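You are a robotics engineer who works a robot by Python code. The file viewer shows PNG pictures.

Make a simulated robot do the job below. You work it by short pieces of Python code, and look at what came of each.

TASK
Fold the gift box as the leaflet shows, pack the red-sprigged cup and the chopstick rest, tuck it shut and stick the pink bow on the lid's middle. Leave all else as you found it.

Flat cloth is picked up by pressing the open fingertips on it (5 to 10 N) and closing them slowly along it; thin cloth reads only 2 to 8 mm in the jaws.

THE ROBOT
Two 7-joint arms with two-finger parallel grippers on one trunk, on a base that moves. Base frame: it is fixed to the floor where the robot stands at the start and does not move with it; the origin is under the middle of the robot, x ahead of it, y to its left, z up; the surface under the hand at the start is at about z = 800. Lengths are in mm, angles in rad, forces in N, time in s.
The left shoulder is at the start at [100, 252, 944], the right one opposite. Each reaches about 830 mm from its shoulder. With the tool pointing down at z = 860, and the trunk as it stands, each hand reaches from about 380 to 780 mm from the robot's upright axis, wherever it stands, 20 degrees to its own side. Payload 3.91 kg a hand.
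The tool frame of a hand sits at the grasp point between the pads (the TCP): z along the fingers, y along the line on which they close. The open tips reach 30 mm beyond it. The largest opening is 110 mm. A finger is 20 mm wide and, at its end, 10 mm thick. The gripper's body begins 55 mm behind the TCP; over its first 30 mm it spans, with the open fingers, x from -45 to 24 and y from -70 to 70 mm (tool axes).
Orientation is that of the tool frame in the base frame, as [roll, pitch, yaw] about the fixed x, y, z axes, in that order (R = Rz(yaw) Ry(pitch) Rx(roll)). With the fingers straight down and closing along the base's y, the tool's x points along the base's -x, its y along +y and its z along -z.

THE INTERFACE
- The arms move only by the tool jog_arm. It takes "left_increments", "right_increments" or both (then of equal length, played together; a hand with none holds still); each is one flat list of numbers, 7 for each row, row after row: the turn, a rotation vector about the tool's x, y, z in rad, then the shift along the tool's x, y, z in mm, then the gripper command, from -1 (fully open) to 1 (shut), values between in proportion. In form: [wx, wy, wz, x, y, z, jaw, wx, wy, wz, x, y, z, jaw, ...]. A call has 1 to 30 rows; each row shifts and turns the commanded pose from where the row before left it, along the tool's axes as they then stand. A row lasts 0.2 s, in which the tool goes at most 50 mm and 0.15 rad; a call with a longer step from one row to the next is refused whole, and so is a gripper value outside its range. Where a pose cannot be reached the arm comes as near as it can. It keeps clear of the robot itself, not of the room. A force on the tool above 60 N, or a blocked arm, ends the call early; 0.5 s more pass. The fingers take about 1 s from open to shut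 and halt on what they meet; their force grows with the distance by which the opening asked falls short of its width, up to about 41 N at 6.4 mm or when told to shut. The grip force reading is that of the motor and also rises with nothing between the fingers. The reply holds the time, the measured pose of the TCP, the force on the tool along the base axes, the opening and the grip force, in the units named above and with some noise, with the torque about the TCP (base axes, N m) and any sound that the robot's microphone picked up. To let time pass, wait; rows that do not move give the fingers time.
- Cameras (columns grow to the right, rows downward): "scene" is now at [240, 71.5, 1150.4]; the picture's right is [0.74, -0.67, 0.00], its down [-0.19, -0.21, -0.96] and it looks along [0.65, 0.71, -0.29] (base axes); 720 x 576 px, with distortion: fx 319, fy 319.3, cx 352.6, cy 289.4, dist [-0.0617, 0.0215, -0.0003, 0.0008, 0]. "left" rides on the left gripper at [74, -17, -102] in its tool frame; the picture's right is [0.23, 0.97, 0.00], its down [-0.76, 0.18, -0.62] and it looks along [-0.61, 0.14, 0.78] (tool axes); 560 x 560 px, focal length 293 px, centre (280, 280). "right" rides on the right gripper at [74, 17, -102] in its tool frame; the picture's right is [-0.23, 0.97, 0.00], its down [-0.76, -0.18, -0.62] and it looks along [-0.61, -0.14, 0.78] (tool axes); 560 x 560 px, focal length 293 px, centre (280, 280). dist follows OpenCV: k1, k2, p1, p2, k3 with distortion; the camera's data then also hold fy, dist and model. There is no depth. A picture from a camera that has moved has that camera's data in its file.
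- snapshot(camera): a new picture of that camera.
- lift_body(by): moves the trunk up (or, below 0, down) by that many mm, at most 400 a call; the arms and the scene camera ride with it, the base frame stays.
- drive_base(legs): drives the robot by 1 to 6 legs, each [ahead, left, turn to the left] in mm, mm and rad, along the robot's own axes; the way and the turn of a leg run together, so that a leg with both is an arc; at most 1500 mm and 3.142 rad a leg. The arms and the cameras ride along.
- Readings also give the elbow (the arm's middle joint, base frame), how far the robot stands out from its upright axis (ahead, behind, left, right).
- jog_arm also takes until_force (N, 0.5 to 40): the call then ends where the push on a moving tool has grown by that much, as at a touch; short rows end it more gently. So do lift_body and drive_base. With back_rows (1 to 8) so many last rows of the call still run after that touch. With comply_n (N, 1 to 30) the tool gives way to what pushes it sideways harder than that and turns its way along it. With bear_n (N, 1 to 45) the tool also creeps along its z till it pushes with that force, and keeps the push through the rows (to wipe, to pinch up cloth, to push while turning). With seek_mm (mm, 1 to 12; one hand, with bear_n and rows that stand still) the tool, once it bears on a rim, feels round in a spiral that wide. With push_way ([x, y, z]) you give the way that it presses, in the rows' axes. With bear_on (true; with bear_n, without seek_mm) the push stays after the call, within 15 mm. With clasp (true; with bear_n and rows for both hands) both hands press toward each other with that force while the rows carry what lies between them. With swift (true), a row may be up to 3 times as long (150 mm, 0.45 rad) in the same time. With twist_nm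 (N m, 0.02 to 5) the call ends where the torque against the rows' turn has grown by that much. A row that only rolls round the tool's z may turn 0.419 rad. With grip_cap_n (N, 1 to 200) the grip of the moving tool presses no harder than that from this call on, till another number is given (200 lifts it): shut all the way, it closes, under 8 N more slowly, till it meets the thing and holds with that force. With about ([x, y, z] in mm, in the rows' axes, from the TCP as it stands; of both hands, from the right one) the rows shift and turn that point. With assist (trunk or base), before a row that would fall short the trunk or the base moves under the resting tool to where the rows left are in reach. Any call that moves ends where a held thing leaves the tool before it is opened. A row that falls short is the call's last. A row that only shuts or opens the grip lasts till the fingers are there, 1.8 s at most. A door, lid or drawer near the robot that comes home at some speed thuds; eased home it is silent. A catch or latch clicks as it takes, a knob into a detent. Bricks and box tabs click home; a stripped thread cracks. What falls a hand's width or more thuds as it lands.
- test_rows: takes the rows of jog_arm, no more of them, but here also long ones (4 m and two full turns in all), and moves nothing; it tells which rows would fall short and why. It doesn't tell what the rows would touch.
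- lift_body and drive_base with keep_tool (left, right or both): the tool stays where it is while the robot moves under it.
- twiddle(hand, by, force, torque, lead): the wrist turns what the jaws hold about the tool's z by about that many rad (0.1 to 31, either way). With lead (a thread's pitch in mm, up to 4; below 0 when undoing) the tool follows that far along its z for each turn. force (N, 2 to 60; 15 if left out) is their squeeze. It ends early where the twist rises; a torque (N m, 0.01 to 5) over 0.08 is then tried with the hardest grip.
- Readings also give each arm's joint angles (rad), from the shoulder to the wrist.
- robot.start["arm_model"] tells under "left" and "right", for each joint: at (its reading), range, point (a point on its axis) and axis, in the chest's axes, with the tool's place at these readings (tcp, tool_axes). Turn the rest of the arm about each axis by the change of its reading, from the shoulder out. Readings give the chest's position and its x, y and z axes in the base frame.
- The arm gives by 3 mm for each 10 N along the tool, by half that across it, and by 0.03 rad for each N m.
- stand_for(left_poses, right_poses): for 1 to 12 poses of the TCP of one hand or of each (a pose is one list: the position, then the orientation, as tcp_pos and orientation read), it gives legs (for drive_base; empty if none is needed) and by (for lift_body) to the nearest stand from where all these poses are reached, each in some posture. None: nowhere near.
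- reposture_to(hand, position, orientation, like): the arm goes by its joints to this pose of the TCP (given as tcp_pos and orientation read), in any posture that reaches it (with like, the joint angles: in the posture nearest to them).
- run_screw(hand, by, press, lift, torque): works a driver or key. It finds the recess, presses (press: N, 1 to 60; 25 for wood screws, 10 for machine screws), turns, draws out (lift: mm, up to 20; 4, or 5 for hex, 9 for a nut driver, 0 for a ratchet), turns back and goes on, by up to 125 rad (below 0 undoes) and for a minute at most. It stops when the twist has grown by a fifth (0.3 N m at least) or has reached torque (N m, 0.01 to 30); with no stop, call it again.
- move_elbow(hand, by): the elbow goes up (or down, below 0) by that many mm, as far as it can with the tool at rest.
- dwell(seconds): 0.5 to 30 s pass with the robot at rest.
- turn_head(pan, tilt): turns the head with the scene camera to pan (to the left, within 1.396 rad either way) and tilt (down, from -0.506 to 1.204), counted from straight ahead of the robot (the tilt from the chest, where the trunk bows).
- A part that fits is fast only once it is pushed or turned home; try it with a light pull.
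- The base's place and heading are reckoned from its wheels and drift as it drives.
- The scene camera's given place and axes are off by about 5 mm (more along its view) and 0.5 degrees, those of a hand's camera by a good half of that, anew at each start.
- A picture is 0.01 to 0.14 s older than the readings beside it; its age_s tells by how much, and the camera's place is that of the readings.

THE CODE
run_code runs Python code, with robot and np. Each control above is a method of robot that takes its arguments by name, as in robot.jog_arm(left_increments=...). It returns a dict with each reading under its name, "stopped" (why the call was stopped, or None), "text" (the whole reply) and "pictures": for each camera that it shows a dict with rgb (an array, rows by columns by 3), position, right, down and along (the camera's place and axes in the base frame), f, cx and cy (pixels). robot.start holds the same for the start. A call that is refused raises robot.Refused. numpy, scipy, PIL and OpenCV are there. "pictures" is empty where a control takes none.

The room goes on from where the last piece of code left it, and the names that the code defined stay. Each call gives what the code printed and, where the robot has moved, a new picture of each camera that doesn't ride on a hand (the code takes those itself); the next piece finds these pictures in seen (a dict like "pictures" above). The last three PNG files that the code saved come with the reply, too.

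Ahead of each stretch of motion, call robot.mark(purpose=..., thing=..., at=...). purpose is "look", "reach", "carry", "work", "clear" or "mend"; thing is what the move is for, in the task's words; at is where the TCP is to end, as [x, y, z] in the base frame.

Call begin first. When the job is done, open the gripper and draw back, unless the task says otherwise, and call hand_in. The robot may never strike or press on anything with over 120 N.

Request:
begin()

```text
The code runs in /workdir/runs/start0.
clock: 0.0
left_tcp_pos: [333.6, 398.0, 1064.3]
left_orientation: [-3.141, 0.0, -3.141]
left_force: [0.4, 0.4, -0.3]
left_torque: [-0.02, 0.04, 0.04]
left_opening: 110.1
left_grip_force: 0.1
left_joint angles: [0.887, 2.096, 0.466, 1.927, 2.353, -1.937, 0.583]
left_elbow: [87.4, 533.1, 1126.4]
right_tcp_pos: [431.5, 7.0, 1064.4]
right_orientation: [-3.141, -0.001, -3.141]
right_force: [0.5, -0.1, 0.1]
right_torque: [-0.03, 0.01, 0.01]
right_opening: 109.9
right_grip_force: 0.0
right_joint angles: [2.74, 0.117, -1.21, 1.429, -1.096, 2.011, -1.628]
right_elbow: [388.9, -261.4, 1111.8]
trunk travel left (down, up): [-204.0, 311.0]
robot x, y, heading: [-0.0, -0.5, -0.001]
stands out: [485.0, 324.0, 613.0, 334.0]
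chest position: [84.6, 0.0, 956.3]
chest axes: [[0.7798, 0.0, -0.626], [0.0, 1.0, 0.0], [0.626, 0.0, 0.7798]]
head pan, tilt: [0.831, 0.291]
at 0 s; pictures: scene
```

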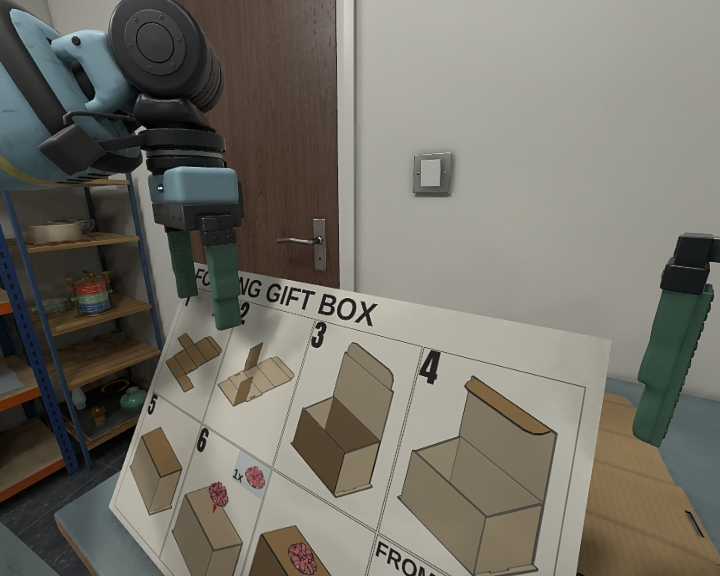

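```python
from PIL import Image
import cv2, json
print({k:v for k,v in robot.start.items() if k not in('pictures','text')})
def snap(cam,name=None):
    r=robot.snapshot(camera=cam)
    p=r['pictures'][cam]
    if name: Image.fromarray(p['rgb']).save(name+'.png')
    return p
p0=snap('scene','s0'); pl=snap('left','l0'); pr=snap('right','r0')
print({k:v for k,v in p0.items() if k!='rgb'})
print({k:v for k,v in pl.items() if k!='rgb'})
```

```text
{'stopped': None, 'clock': 0.0, 'left_tcp_pos': [333.6, 398.0, 1064.3], 'left_orientation': [-3.141, 0.0, -3.141], 'left_force': [0.4, 0.4, -0.3], 'left_torque': [-0.02, 0.04, 0.04], 'left_opening': 110.1, 'left_grip_force': 0.1, 'left_joint angles': [0.887, 2.096, 0.466, 1.927, 2.353, -1.937, 0.583], 'left_elbow': [87.4, 533.1, 1126.4], 'right_tcp_pos': [431.5, 7.0, 1064.4], 'right_orientation': [-3.141, -0.001, -3.141], 'right_force': [0.5, -0.1, 0.1], 'right_torque': [-0.03, 0.01, 0.01], 'right_opening': 109.9, 'right_grip_force': 0.0, 'right_joint angles': [2.74, 0.117, -1.21, 1.429, -1.096, 2.011, -1.628], 'right_elbow': [388.9, -261.4, 1111.8], 'trunk travel left (down, up)': [-204.0, 311.0], 'robot x, y, heading': [-0.0, -0.5, -0.001], 'stands out': [485.0, 324.0, 613.0, 334.0], 'chest position': [84.6, 0.0, 956.3], 'chest axes': [[0.7798, 0.0, -0.626], [0.0, 1.0, 0.0], [0.626, 0.0, 0.7798]], 'head pan, tilt': [0.831, 0.291], 'arm_model': {'left': {'at': [0.8861, 2.09631, 0.46548, 1.92719, 2.35201, -1.93784, 0.58224], 'range': [[-1.15192, 2.96706], [-0.40143, 2.56563], [-2.56563, 2.56563], [0.03491, 2.51327], [-2.86234, 2.86234], [-2.00713, 2.00713], [-3.00197, 3.00197]], 'point': [[20.0, 182.0, 0.0], [20.0, 252.0, 0.0], [-18.8, 338.4, 31.7], [-101.4, 533.1, 133.7], [-71.9, 504.7, 228.0], [8.2, 397.5, 388.4], [42.6, 397.5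, 345.5]], 'axis': [[0.0, -1.0, 0.0], [0.6324, 0.0, 0.7746], [0.3886, -0.8651, -0.3172], [0.8827, 0.4483, -0.1411], [-0.3833, 0.5129, -0.7681], [-0.4285, -0.8355, -0.3441], [-0.6262, 0.0, 0.7797]], 'slides': [False, False, False, False, False, False, False], 'tcp': [127.2, 397.5, 240.3], 'tool_axes': [[-0.7797, -0.0005, -0.6262], [-0.0004, 1.0, -0.0003], [0.6262, 0.0, -0.7797]]}, 'right': {'at': [2.73999, 0.11729, -1.20986, 1.42995, -1.09589, 2.00992, -1.62874], 'range': [[-1.15192, 2.96706], [-0.40143, 2.56563], [-2.56563, 2.56563], [0.03491, 2.51327], [-2.86234, 2.86234], [-2.00713, 2.00713], [-3.00197, 3.00197]], 'point': [[20.0, -182.0, 0.0], [20.0, -252.0, 0.0], [58.8, -263.7, 91.3], [140.7, -263.1, 311.4], [131.3, -181.7, 373.4], [84.4, 7.1, 449.6], [118.8, 7.1, 406.7]], 'axis': [[0.0, -1.0, 0.0], [0.9204, 0.0, -0.3909], [0.3882, -0.1171, 0.9141], [-0.8773, -0.3507, 0.3277], [-0.2249, 0.9035, 0.3648], [-0.7782, 0.0588, -0.6253], [0.6263, 0.0001, -0.7796]], 'slides': [False, False, False, False, False, False, False], 'tcp': [203.4, 7.1, 301.5], 'tool_axes': [[-0.7796, 0.0008, -0.6263], [0.0006, 1.0, 0.0006], [0.6263, 0.0001, -0.7796]]}}}
{'position': array([ 240. ,   71.5, 1150.4]), 'right': array([ 0.7388, -0.674 ,  0.    ]), 'down': array([-0.1937, -0.2123, -0.9578]), 'along': array([ 0.6455,  0.7076, -0.2873]), 'f': 319.0, 'cx': 352.6, 'cy': 289.4, 'fy': 319.3, 'dist': array([-0.0617,  0.0215, -0.0003,  0.0008,  0.    ]), 'model': 'radial', 'age_s': 0.077}
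{'position': array([ 259. ,  380.6, 1166.5]), 'right': array([-0.2276,  0.9737,  0.0013]), 'down': array([0.7622, 0.1773, 0.6227]), 'along': array([ 0.6061,  0.1428, -0.7825]), 'f': 293.2, 'cx': 280.0, 'cy': 280.0, 'age_s': 0.08}
at 0 s; pictures: s0.png, l0.png, r0.png
```

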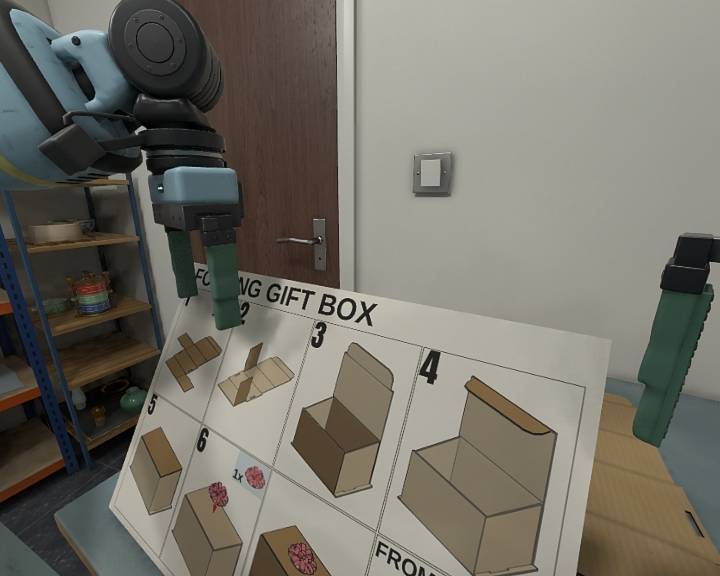

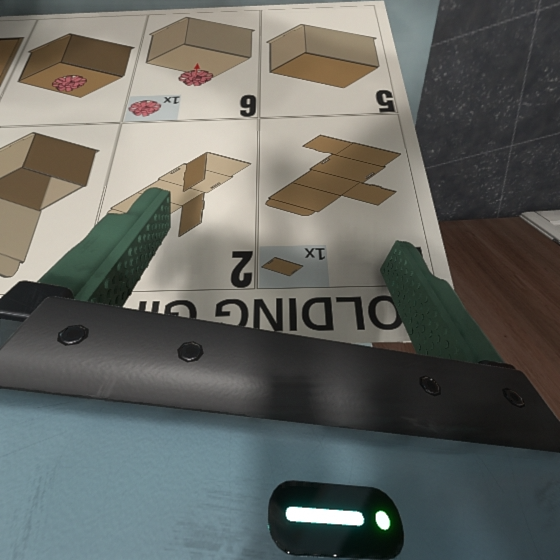

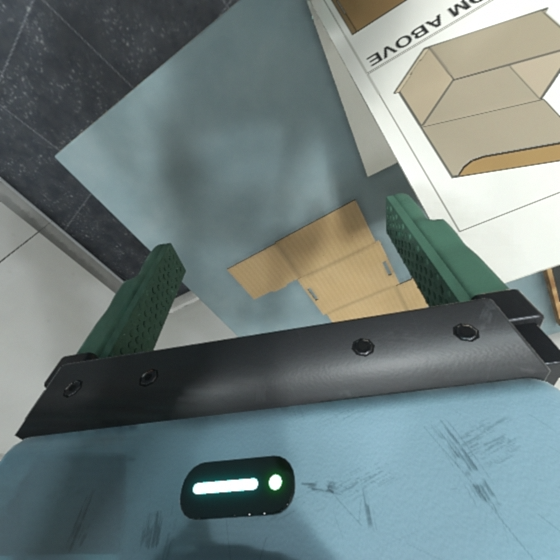

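```python
robot.mark(purpose="look", thing="leaflet", at=[431.5,7,1064])
r=robot.turn_head(pan=0.85,tilt=0.75)
print(r['text'])
pA=snap('scene','sA')
Image.fromarray(pA['rgb']).resize((1440,1152),Image.LANCZOS).save('sA.png')
robot.mark(purpose="look", thing="gift box", at=[431.5,7,1064])
r=robot.turn_head(pan=0.0,tilt=0.5)
pB=snap('scene','sB')
print({k:v for k,v in pB.items() if k!='rgb'})
```

```text
clock: 1.1
left_tcp_pos: [333.6, 398.0, 1064.3]
left_orientation: [-3.141, 0.0, -3.141]
left_force: [0.1, -0.1, 0.5]
left_torque: [-0.02, 0.02, 0.03]
left_opening: 110.1
left_grip_force: 0.0
left_joint angles: [0.887, 2.096, 0.466, 1.927, 2.353, -1.937, 0.583]
left_elbow: [87.4, 533.1, 1126.4]
right_tcp_pos: [431.5, 7.0, 1064.5]
right_orientation: [-3.141, -0.001, -3.141]
right_force: [-0.2, 0.8, 0.3]
right_torque: [-0.05, 0.03, 0.02]
right_opening: 109.9
right_grip_force: 0.0
right_joint angles: [2.74, 0.117, -1.21, 1.429, -1.096, 2.011, -1.628]
right_elbow: [388.9, -261.4, 1111.8]
trunk travel left (down, up): [-204.0, 311.0]
robot x, y, heading: [-0.0, -0.5, -0.001]
stands out: [485.0, 324.0, 613.0, 334.0]
chest position: [84.6, 0.0, 956.3]
chest axes: [[0.7798, 0.0, -0.626], [0.0, 1.0, 0.0], [0.626, 0.0, 0.7798]]
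head pan, tilt: [0.84, 0.492]
cut short: leg 1
{'position': array([ 268.9,   -0. , 1130.6]), 'right': array([-3.e-04, -1.e+00,  0.e+00]), 'down': array([-4.779e-01,  2.000e-04, -8.784e-01]), 'along': array([ 8.784e-01, -3.000e-04, -4.779e-01]), 'f': 319.0, 'cx': 352.6, 'cy': 289.4, 'fy': 319.3, 'dist': array([-0.0617,  0.0215, -0.0003,  0.0008,  0.    ]), 'model': 'radial', 'age_s': 0.098}
at 3 s; pictures: scene, sA.png, sB.png
```

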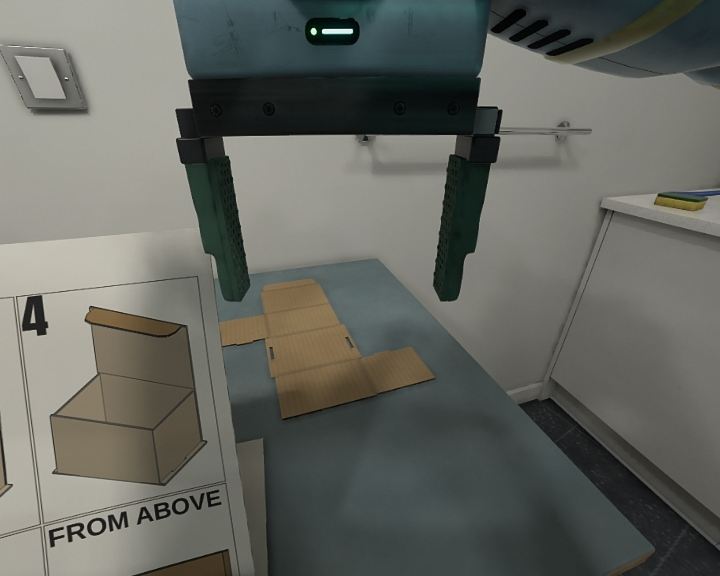

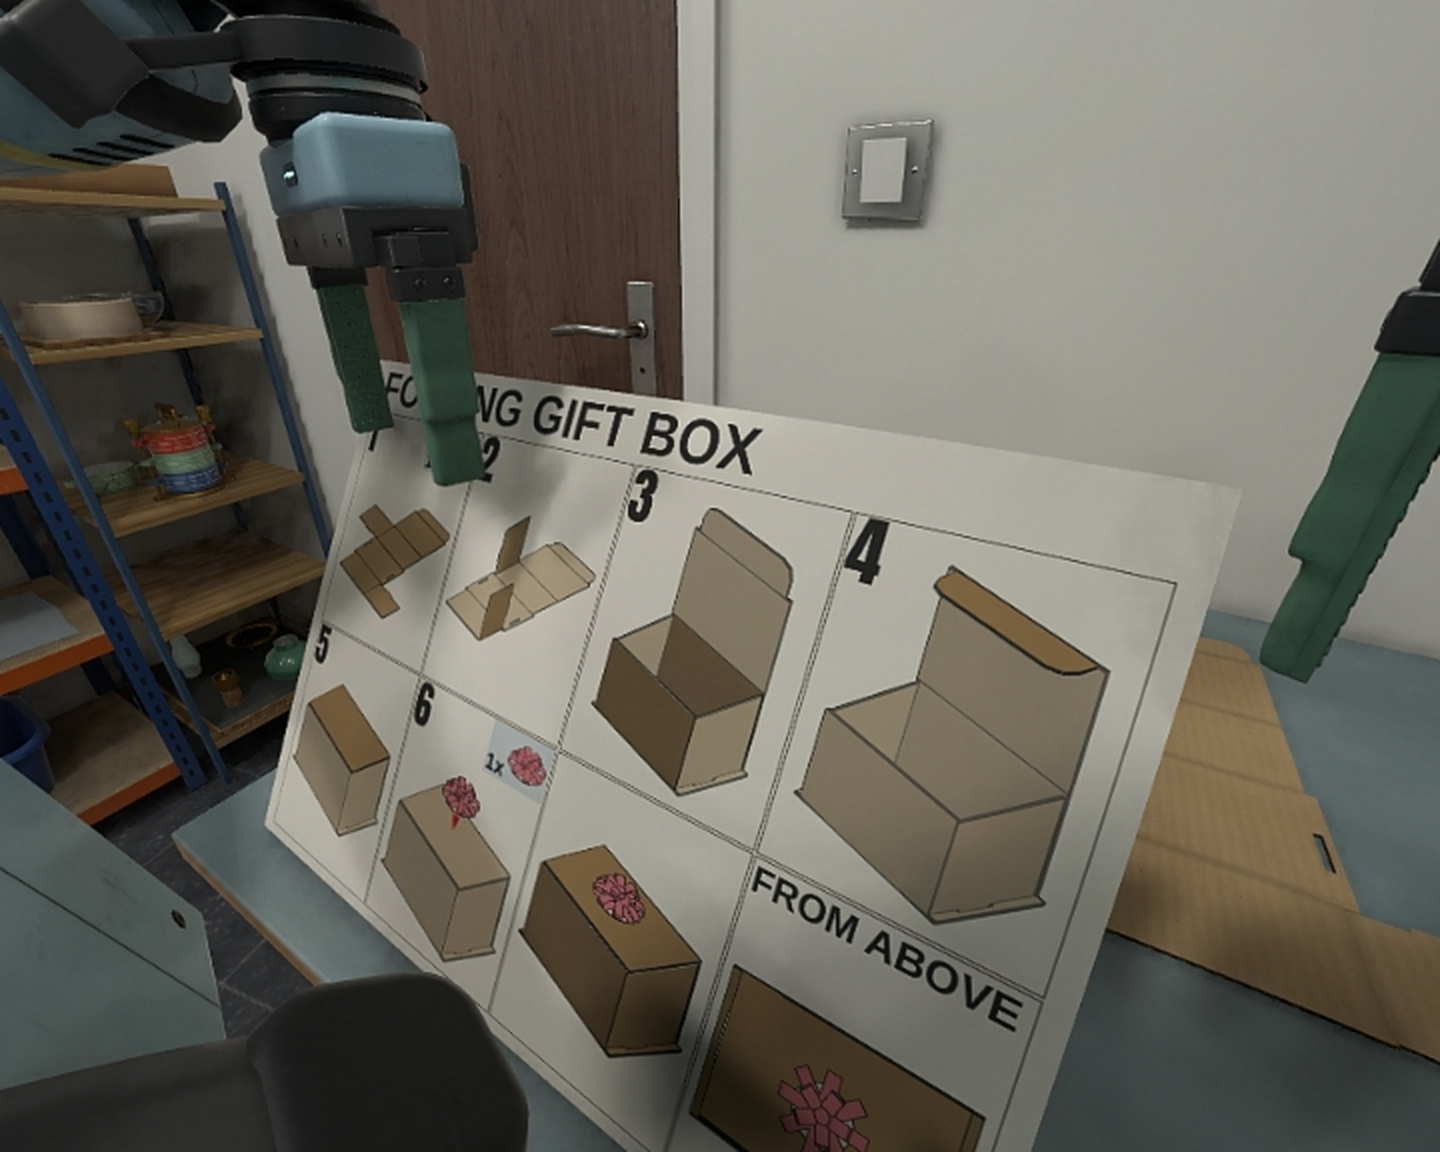

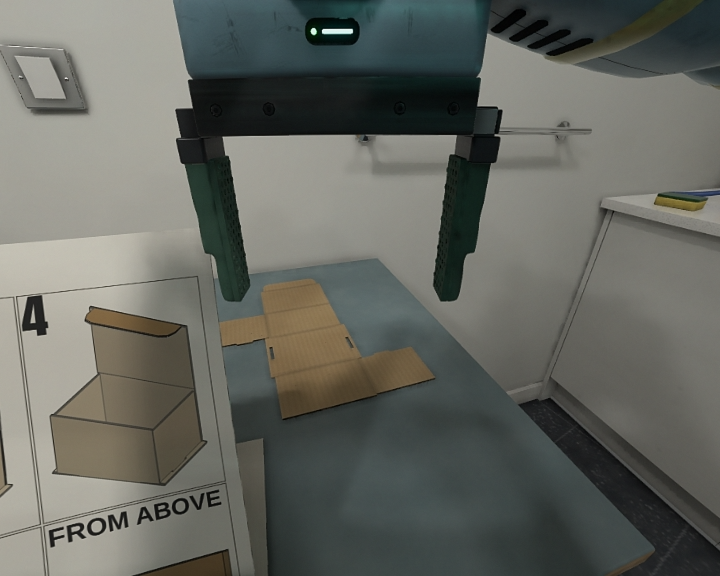

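```python
from scipy.spatial.transform import Rotation as Rot
def K_of(p):
    return np.array([[p['f'],0,p['cx']],[0,p.get('fy',p['f']),p['cy']],[0,0,1.]]), np.array(p.get('dist',np.zeros(5)),float)
def ray(p,uv):
    K,d=K_of(p)
    n=cv2.undistortPoints(np.array(uv,float).reshape(-1,1,2),K,d).reshape(-1,2)
    R=np.array([p['right'],p['down'],p['along']],float)
    v=np.c_[n,np.ones(len(n))]@R
    return v/np.linalg.norm(v,axis=1,keepdims=True)
def onz(p,uv,z=800):
    v=ray(p,uv); o=np.array(p['position'],float)
    t=(z-o[2])/v[:,2]
    return o+v*t[:,None]
def proj(p,P):
    K,d=K_of(p)
    R=np.array([p['right'],p['down'],p['along']],float)
    Q=(np.array(P,float).reshape(-1,3)-p['position'])@R.T
    x=Q[:,0]/Q[:,2]; y=Q[:,1]/Q[:,2]; r2=x*x+y*y
    k=1+d[0]*r2+d[1]*r2*r2+d[4]*r2**3
    xd=x*k+2*d[2]*x*y+d[3]*(r2+2*x*x); yd=y*k+d[2]*(r2+2*y*y)+2*d[3]*x*y
    uv=np.c_[K[0,0]*xd+K[0,2],K[1,1]*yd+K[1,2]]
    uv[(Q[:,2]<=1)|(r2>4)]=-1e4
    return uv
def ortho(p,x0,x1,y0,y1,z=800,s=1.0):
    # top view: up=+x, left=+y
    xs=np.arange(x1,x0,-1/s); ys=np.arange(y1,y0,-1/s)
    X,Y=np.meshgrid(xs,ys,indexing='ij')
    uv=proj(p,np.c_[X.ravel(),Y.ravel(),np.full(X.size,z)]).astype(np.float32)
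    return cv2.remap(p['rgb'],uv[:,0].reshape(X.shape),uv[:,1].reshape(X.shape),cv2.INTER_CUBIC)
def tri(obs):
    A=np.zeros((3,3));b=np.zeros(3)
    for p,uv in obs:
        v=ray(p,[uv])[0];o=np.array(p['position'],float);M=np.eye(3)-np.outer(v,v);A+=M;b+=M@o
    X=np.linalg.solve(A,b)
    res=[float(np.linalg.norm(np.cross(X-p['position'],ray(p,[uv])[0]))) for p,uv in obs]
    return X,res
np.set_printoptions(precision=1,suppress=True)
print(onz(pB,[(378,259),(654,549),(612,576),(282,418),(436,377),(264,286),(312,279)]))
print(tri([(pB,(654,549)),(pr,(55,155))]))
print(tri([(pB,(282,418)),(pr,(356,201))]))
print(tri([(pB,(436,377)),(pr,(227,269))]))
print(tri([(pB,(208,229)),(p0,(611,340)),(pA,(621,244))]))
print(onz(pA,[(87,417),(132,412),(140,385),(155,490)]))
Image.fromarray(np.maximum(ortho(pB,0,1400,-600,1000,s=.7),ortho(pA,0,1400,-600,1000,s=.7))).save('o.png')
```

```text
[[1043.7  -67.1  800. ]
 [ 396.5 -266.1  800. ]
 [ 378.  -215.4  800. ]
 [ 539.    88.6  800. ]
 [ 611.  -120.9  800. ]
 [ 892.4  196.8  800. ]
 [ 926.8   93.6  800. ]]
(array([ 395.7, -262.2,  801.4]), [2.1436981871305525, 2.143698187130677])
(array([530.6,  84.8, 810.7]), [1.0111486952147895, 1.0111486952148636])
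(array([ 591.3, -112.4,  818.2]), [1.795787250535485, 1.795787250535497])
(array([ 462.3,   91.7, 1070.1]), [1.0685828276683786, 0.49971658522738366, 1.105562706870465])
[[163.4 499.6 800. ]
 [210.  470.3 800. ]
 [229.  517.6 800. ]
 [207.1 340.7 800. ]]
at 3 s; pictures: o.png
```

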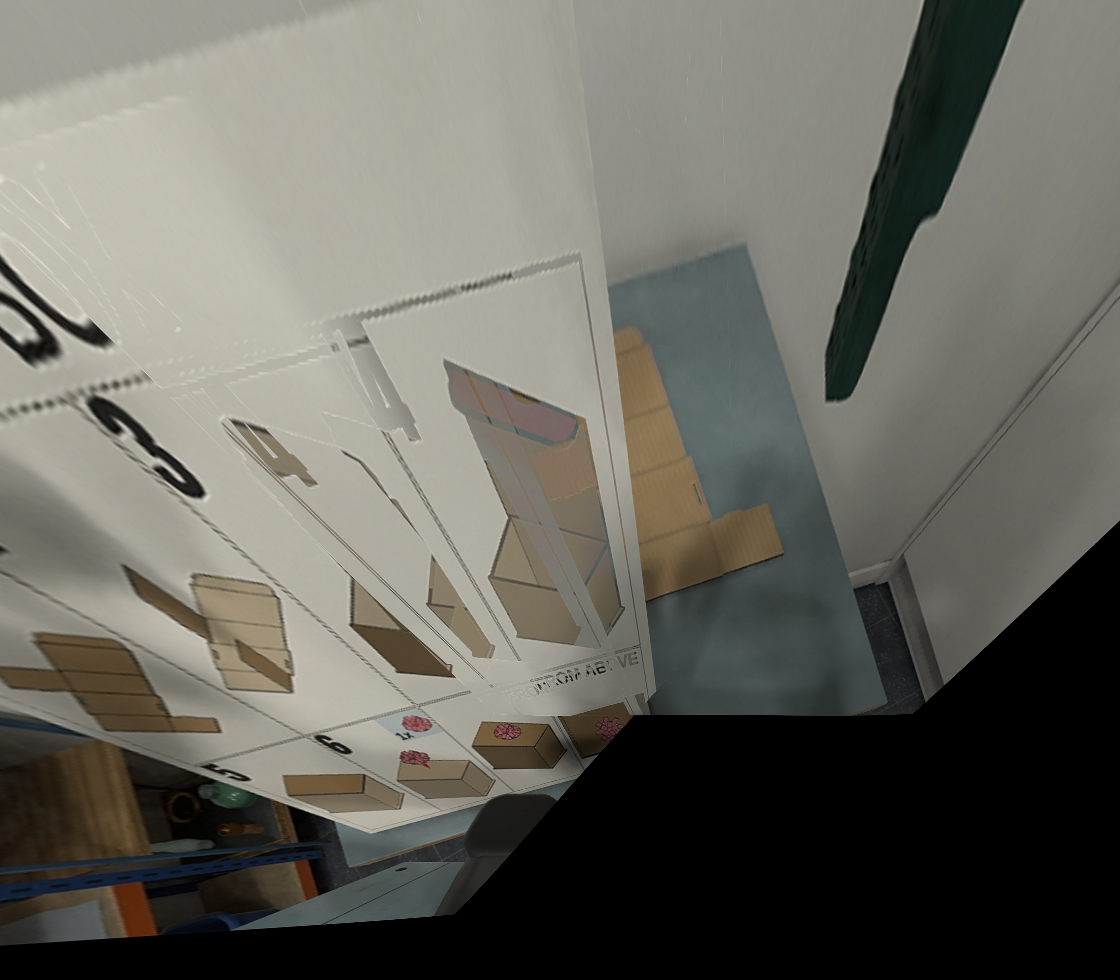

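```python
def crop(p,box,s=4,name=None,rot=False):
    im=Image.fromarray(p['rgb']).crop(box); im=im.resize((int(im.width*s),int(im.height*s)),Image.LANCZOS)
    if rot: im=im.rotate(180)
    if name: im.save(name+'.png')
    return im
def snapavg(cam,n=6):
    ps=[snap(cam) for i in range(n)]
    p=dict(ps[-1]); p['rgb']=np.clip(np.mean([q['rgb'].astype(float) for q in ps],0)+.5,0,255).astype(np.uint8)
    return p
pl=snapavg('left'); pr=snapavg('right'); pB=snapavg('scene')
crop(pl,(90,110,420,270),4.5,'a',True)
crop(pr,(210,180,440,340),6,'b',True)
crop(pB,(200,260,460,440),5.5,'c')
```

```text
at 3 s; pictures: a.png, b.png, c.png
```

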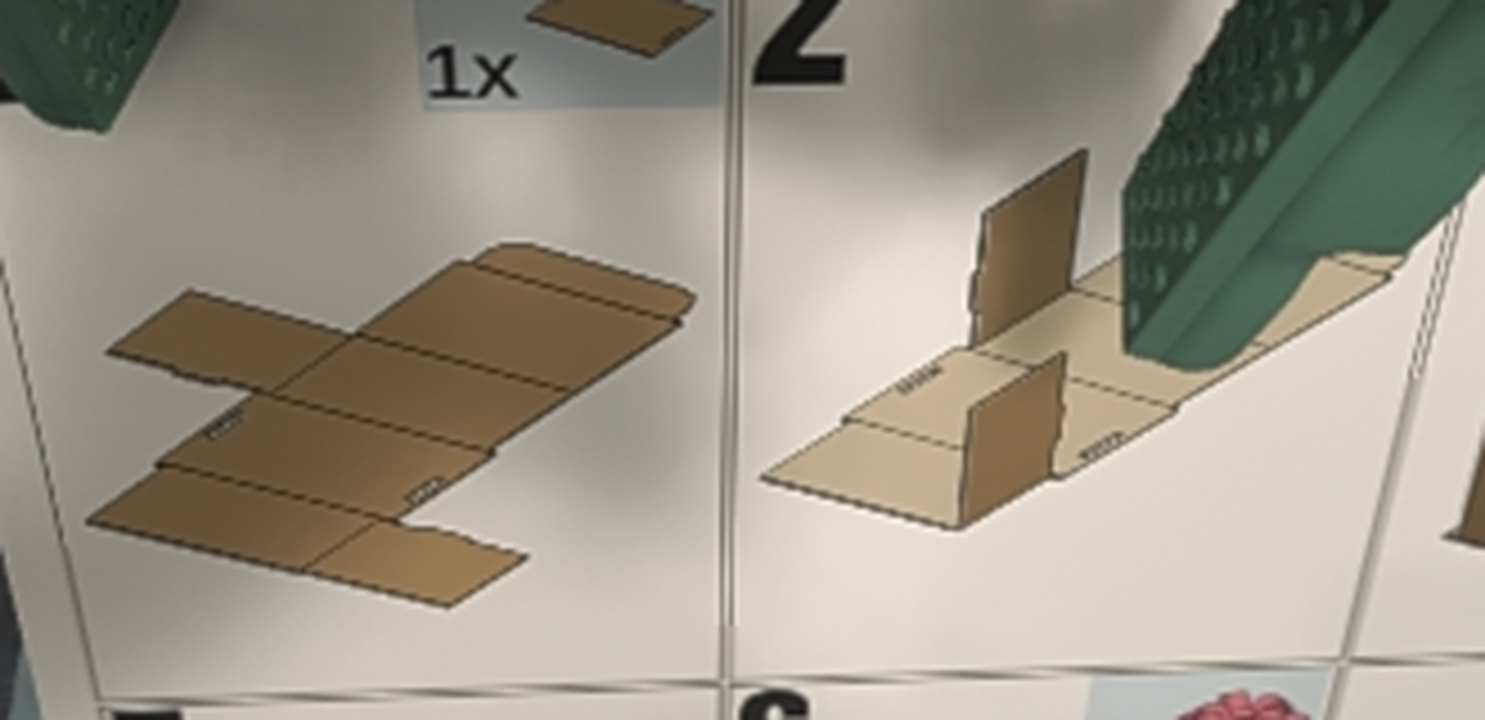

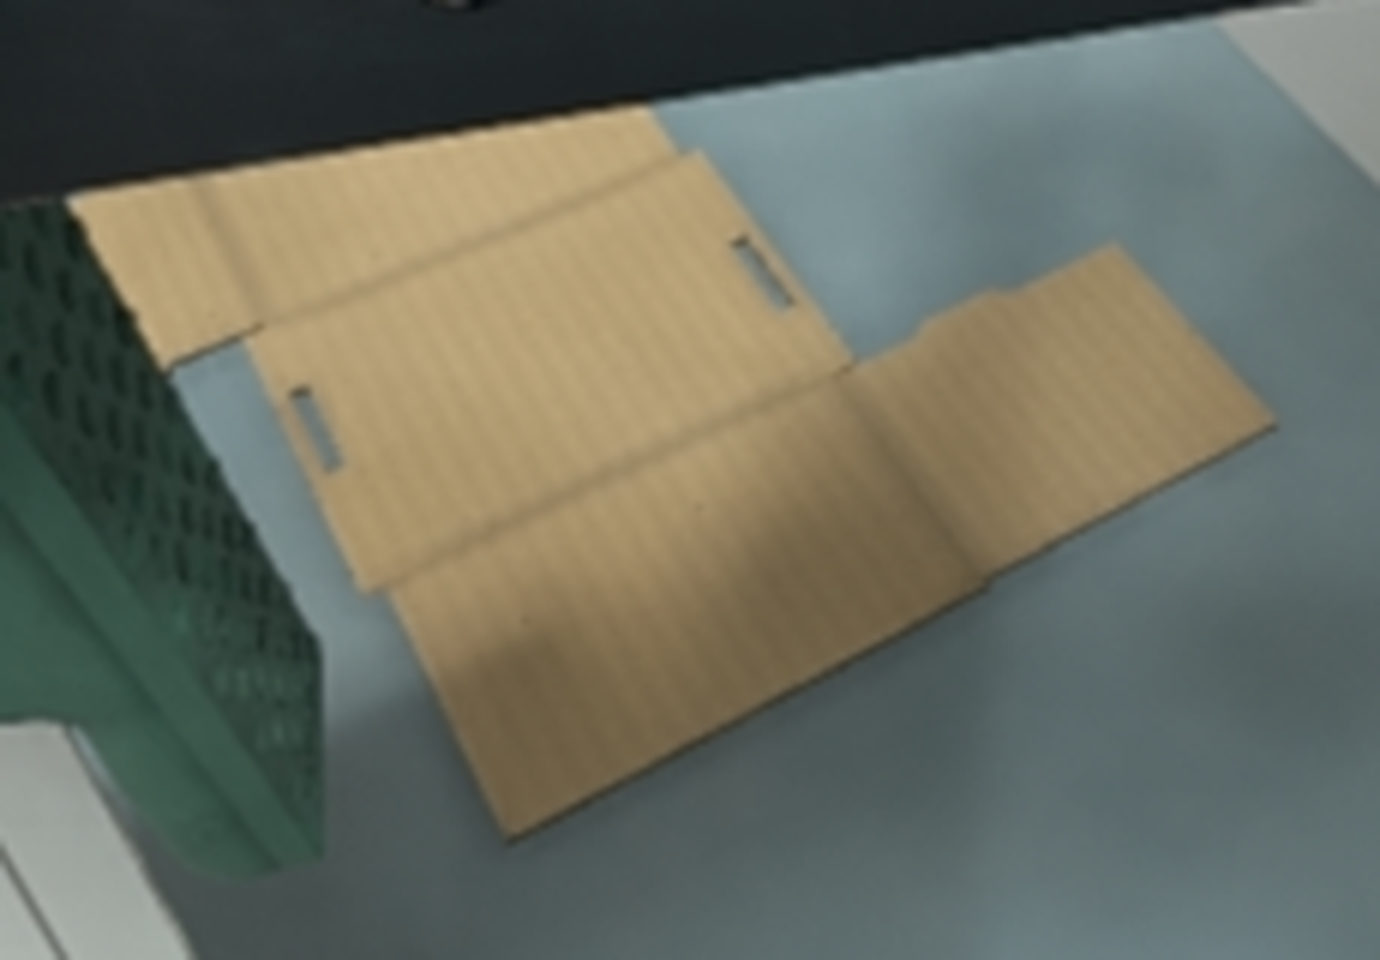

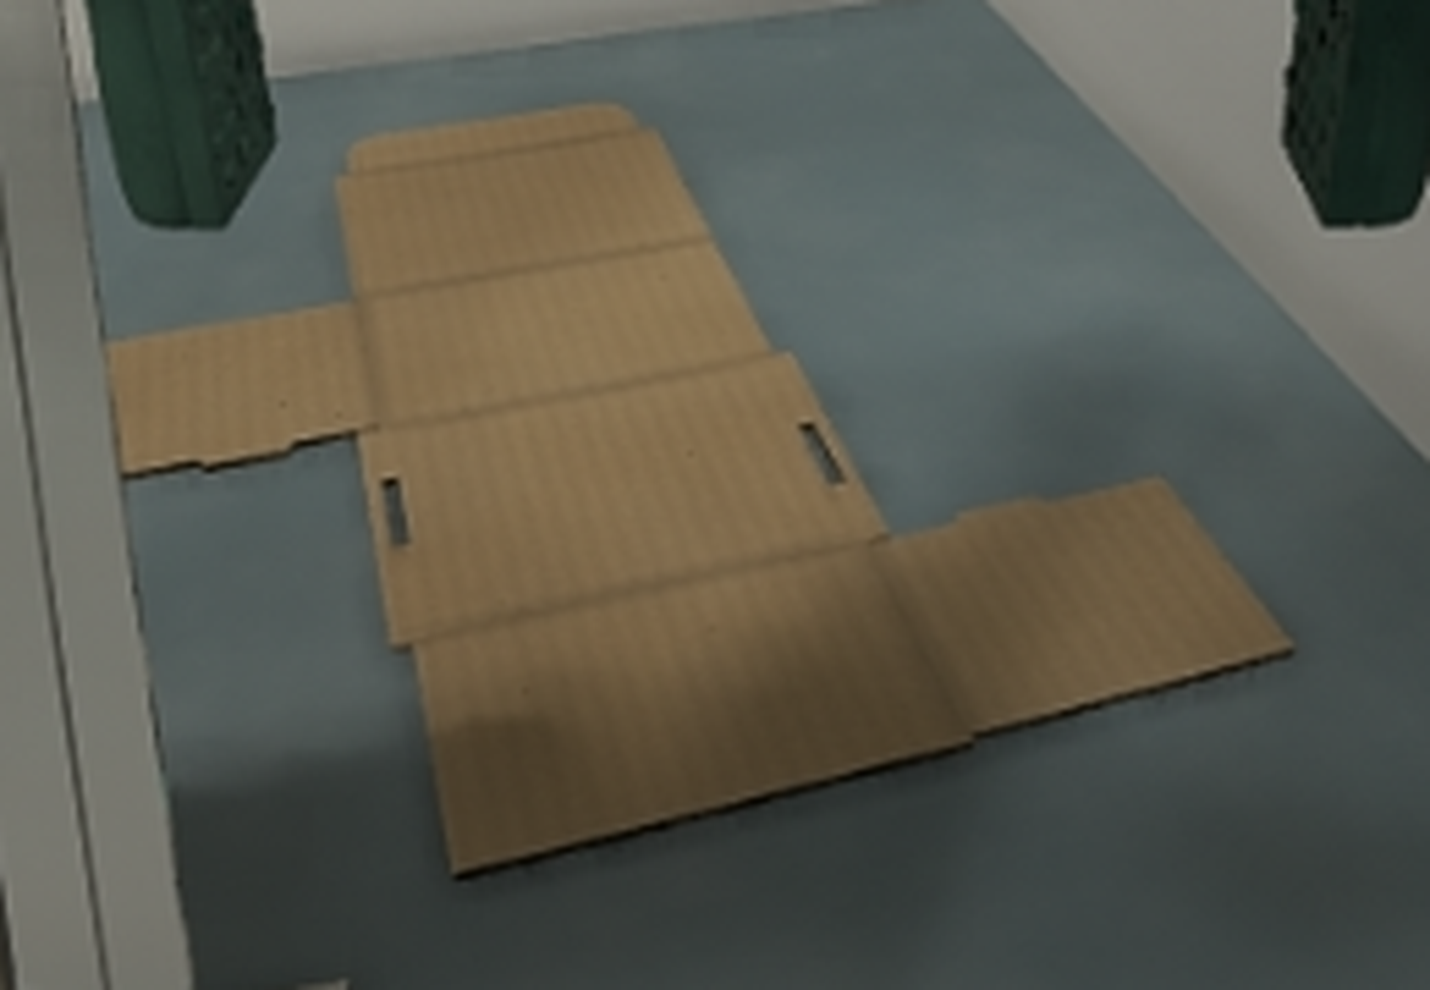

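```python
def brief(r):
    ks=['clock','stopped','left_tcp_pos','left_orientation','left_force','left_opening','right_tcp_pos','right_orientation','right_force','right_opening']
    print({k:r.get(k) for k in ks})
    extra=[l for l in r['text'].split('\n') if l.split(':')[0] not in robot.start or l.startswith('cut')]
    if extra: print(extra)
robot.mark(purpose="look", thing="things on the table", at=[431.5,7,1330])
r=robot.lift_body(by=270)
print(r['text'])
r=robot.turn_head(pan=0.45,tilt=0.75)
print(r['head pan, tilt'])
pC=snapavg('scene'); print({k:v for k,v in pC.items() if k!='rgb'})
crop(pC,(0,0,720,576),2,'a')
pl1=snapavg('left'); pr1=snapavg('right')
crop(pl1,(0,0,560,560),2,'b',True);crop(pr1,(0,0,560,560),2,'c',True)
```

```text
clock: 6.7
left_tcp_pos: [335.7, 398.2, 1333.4]
left_orientation: [-3.141, -0.002, -3.141]
left_force: [-0.1, 0.3, 0.6]
left_torque: [0.0, -0.01, 0.03]
left_opening: 110.1
left_grip_force: 0.1
left_joint angles: [0.305, 2.257, 0.421, 1.773, 2.349, -1.775, 0.429]
left_elbow: [56.2, 503.2, 1443.4]
right_tcp_pos: [432.7, 7.7, 1333.1]
right_orientation: [-3.14, -0.001, -3.141]
right_force: [0.5, 0.1, -0.1]
right_torque: [0.01, 0.01, 0.03]
right_opening: 109.9
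right_grip_force: 0.1
right_joint angles: [2.34, 0.07, -1.299, 1.192, -1.196, 2.007, -1.868]
right_elbow: [326.9, -245.2, 1382.0]
trunk travel left (down, up): [-474.0, 41.0]
robot x, y, heading: [0.1, -0.5, -0.001]
stands out: [479.0, 280.0, 581.0, 320.0]
chest position: [15.6, -0.2, 1226.4]
chest axes: [[0.9596, 0.0, -0.2812], [0.0, 1.0, 0.0], [0.2812, 0.0, 0.9596]]
head pan, tilt: [0.0, 0.499]
[0.45, 0.75]
{'position': array([ 138.4,   37.2, 1403.9]), 'right': array([ 0.4, -0.9,  0. ]), 'down': array([-0.6, -0.3, -0.7]), 'along': array([ 0.7,  0.3, -0.7]), 'f': 319.0, 'cx': 352.6, 'cy': 289.4, 'fy': 319.3, 'dist': array([-0.1,  0. , -0. ,  0. ,  0. ]), 'model': 'radial', 'age_s': 0.08}
at 8 s; pictures: scene, a.png, b.png, c.png
```

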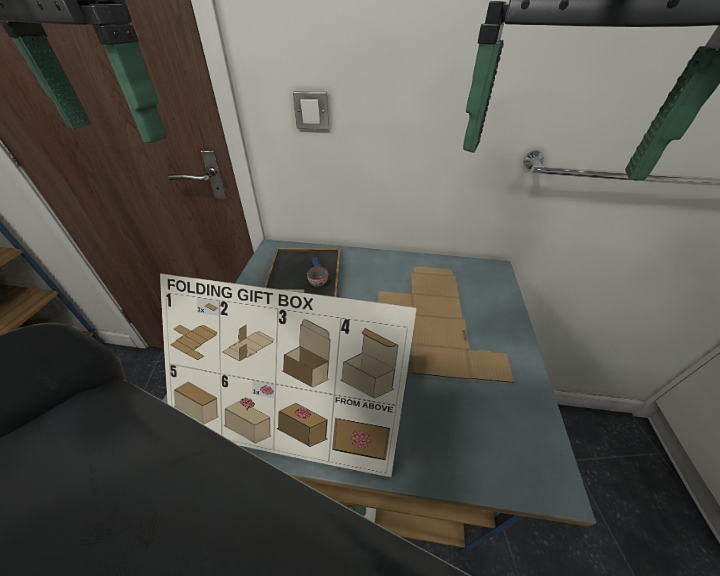

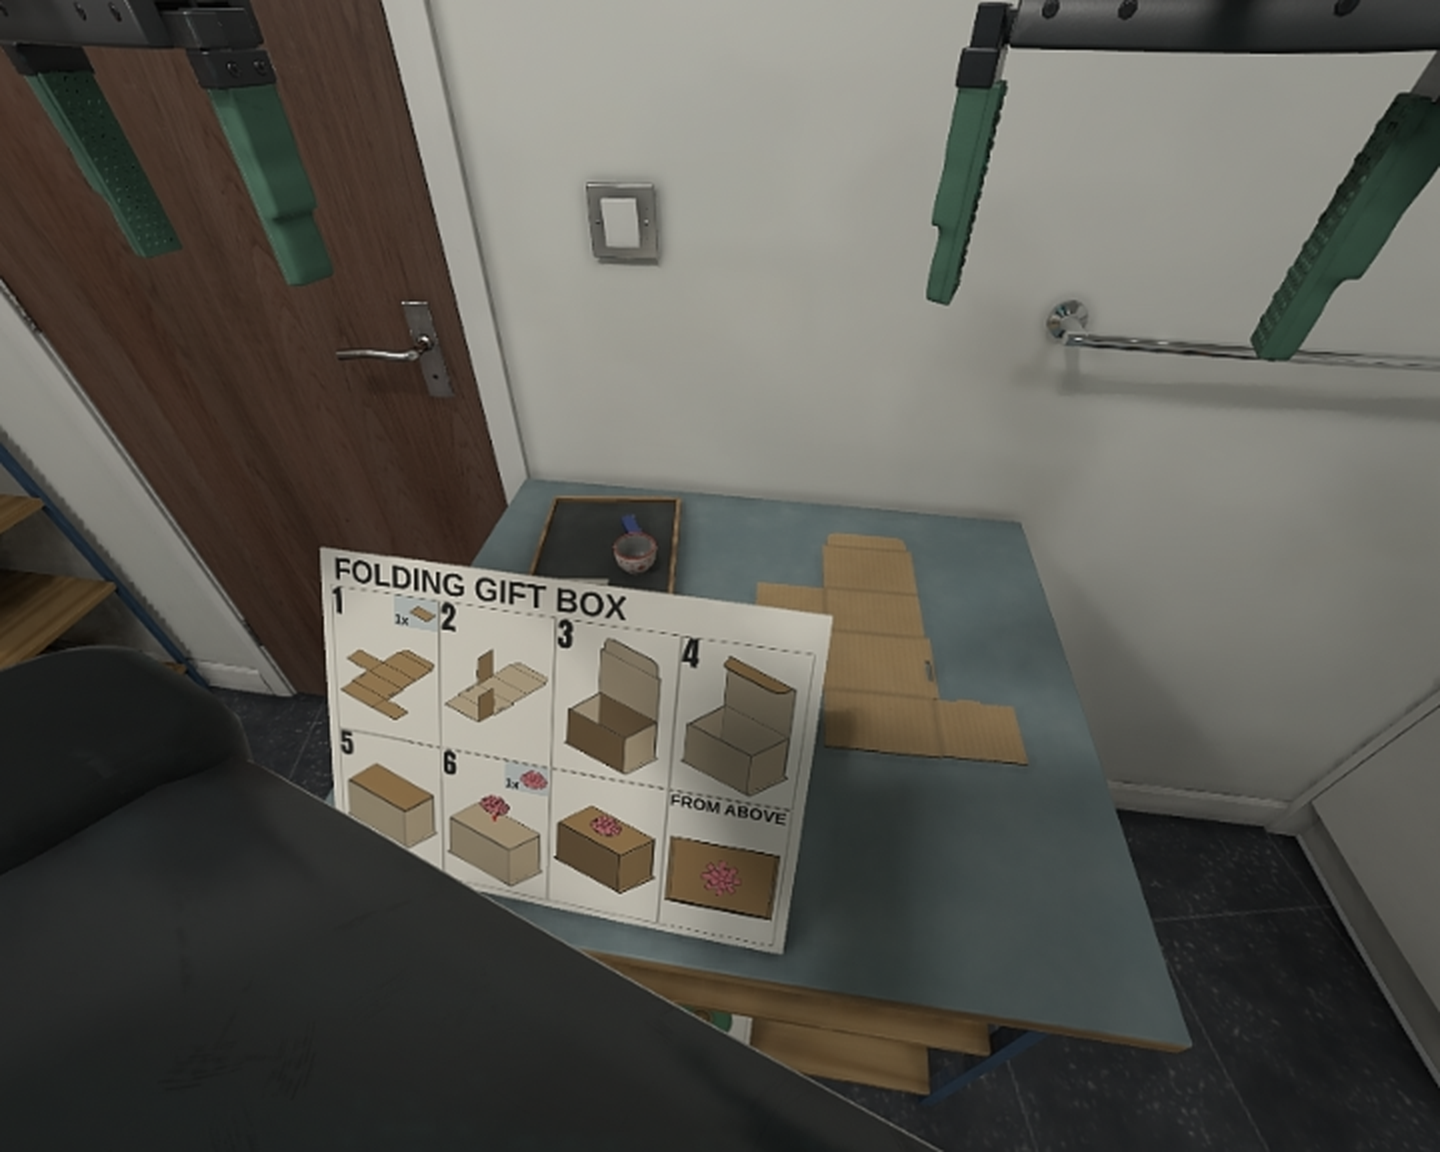

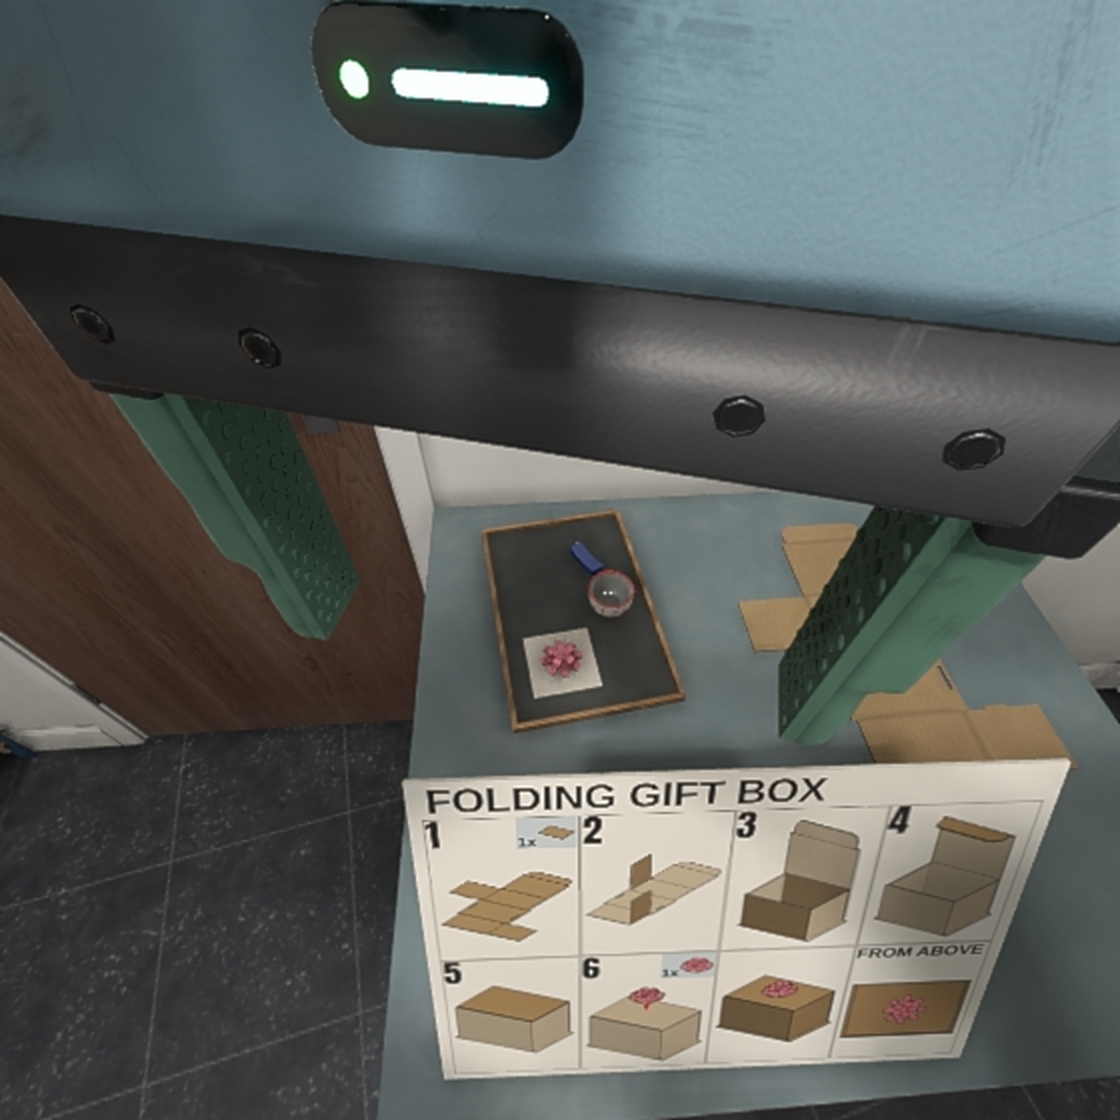

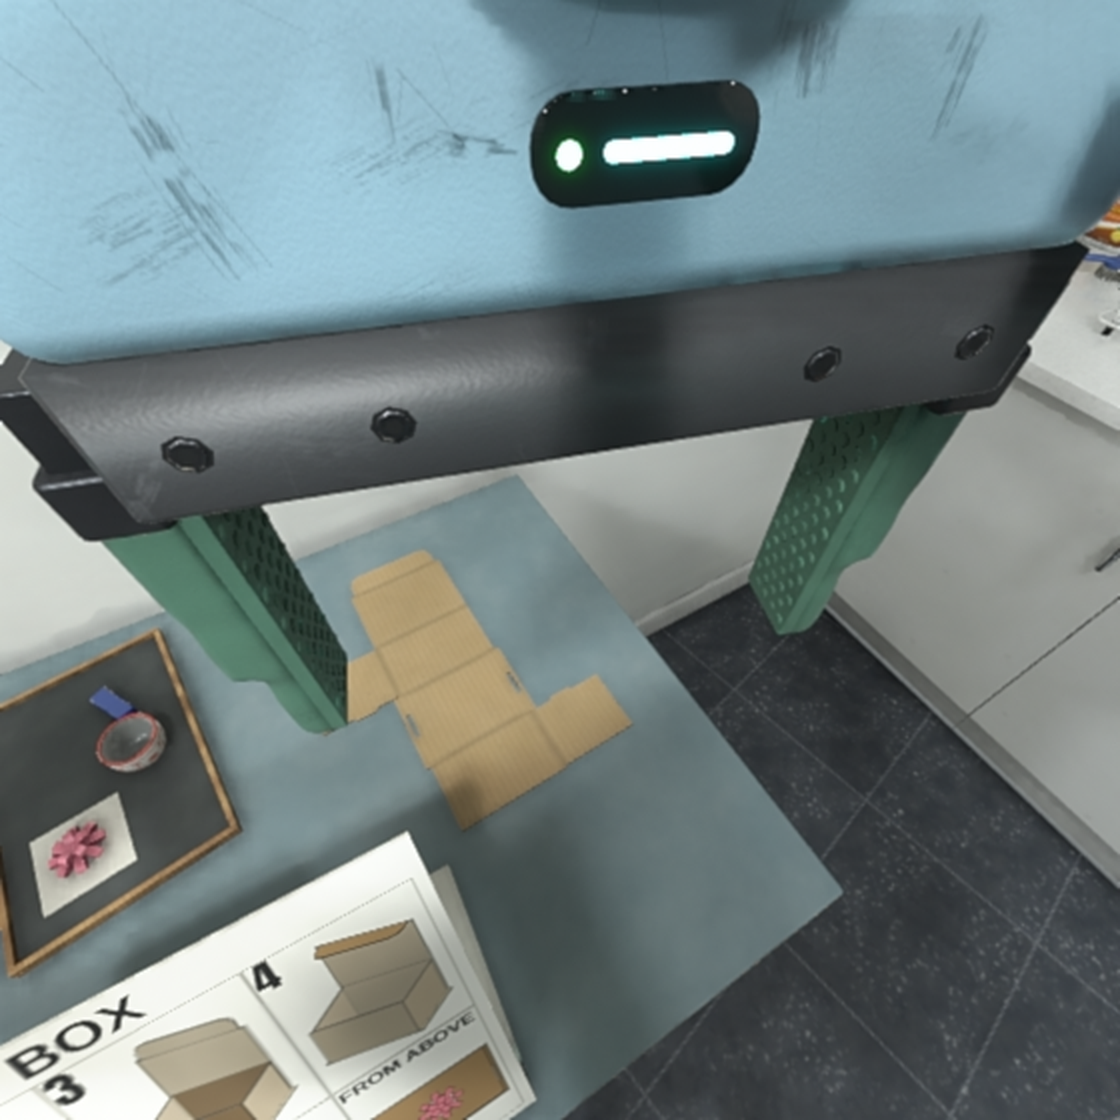

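```python
robot.mark(purpose="look", thing="room beside the table", at=[432,7,1333])
r=robot.turn_head(pan=-0.75,tilt=0.7)
print(r['head pan, tilt'])
pD=snapavg('scene')
Image.fromarray(ortho(pD,-800,1800,-2000,600,z=0,s=.4)).save('a.png')
Image.fromarray(ortho(pr1,300,1100,-300,750,z=800,s=1.4)).save('b.png')
Image.fromarray(ortho(pl1,300,1100,-300,750,z=800,s=1.4)).save('c.png')
```

```text
[-0.749, 0.7]
at 10 s; pictures: scene, a.png, b.png, c.png
```

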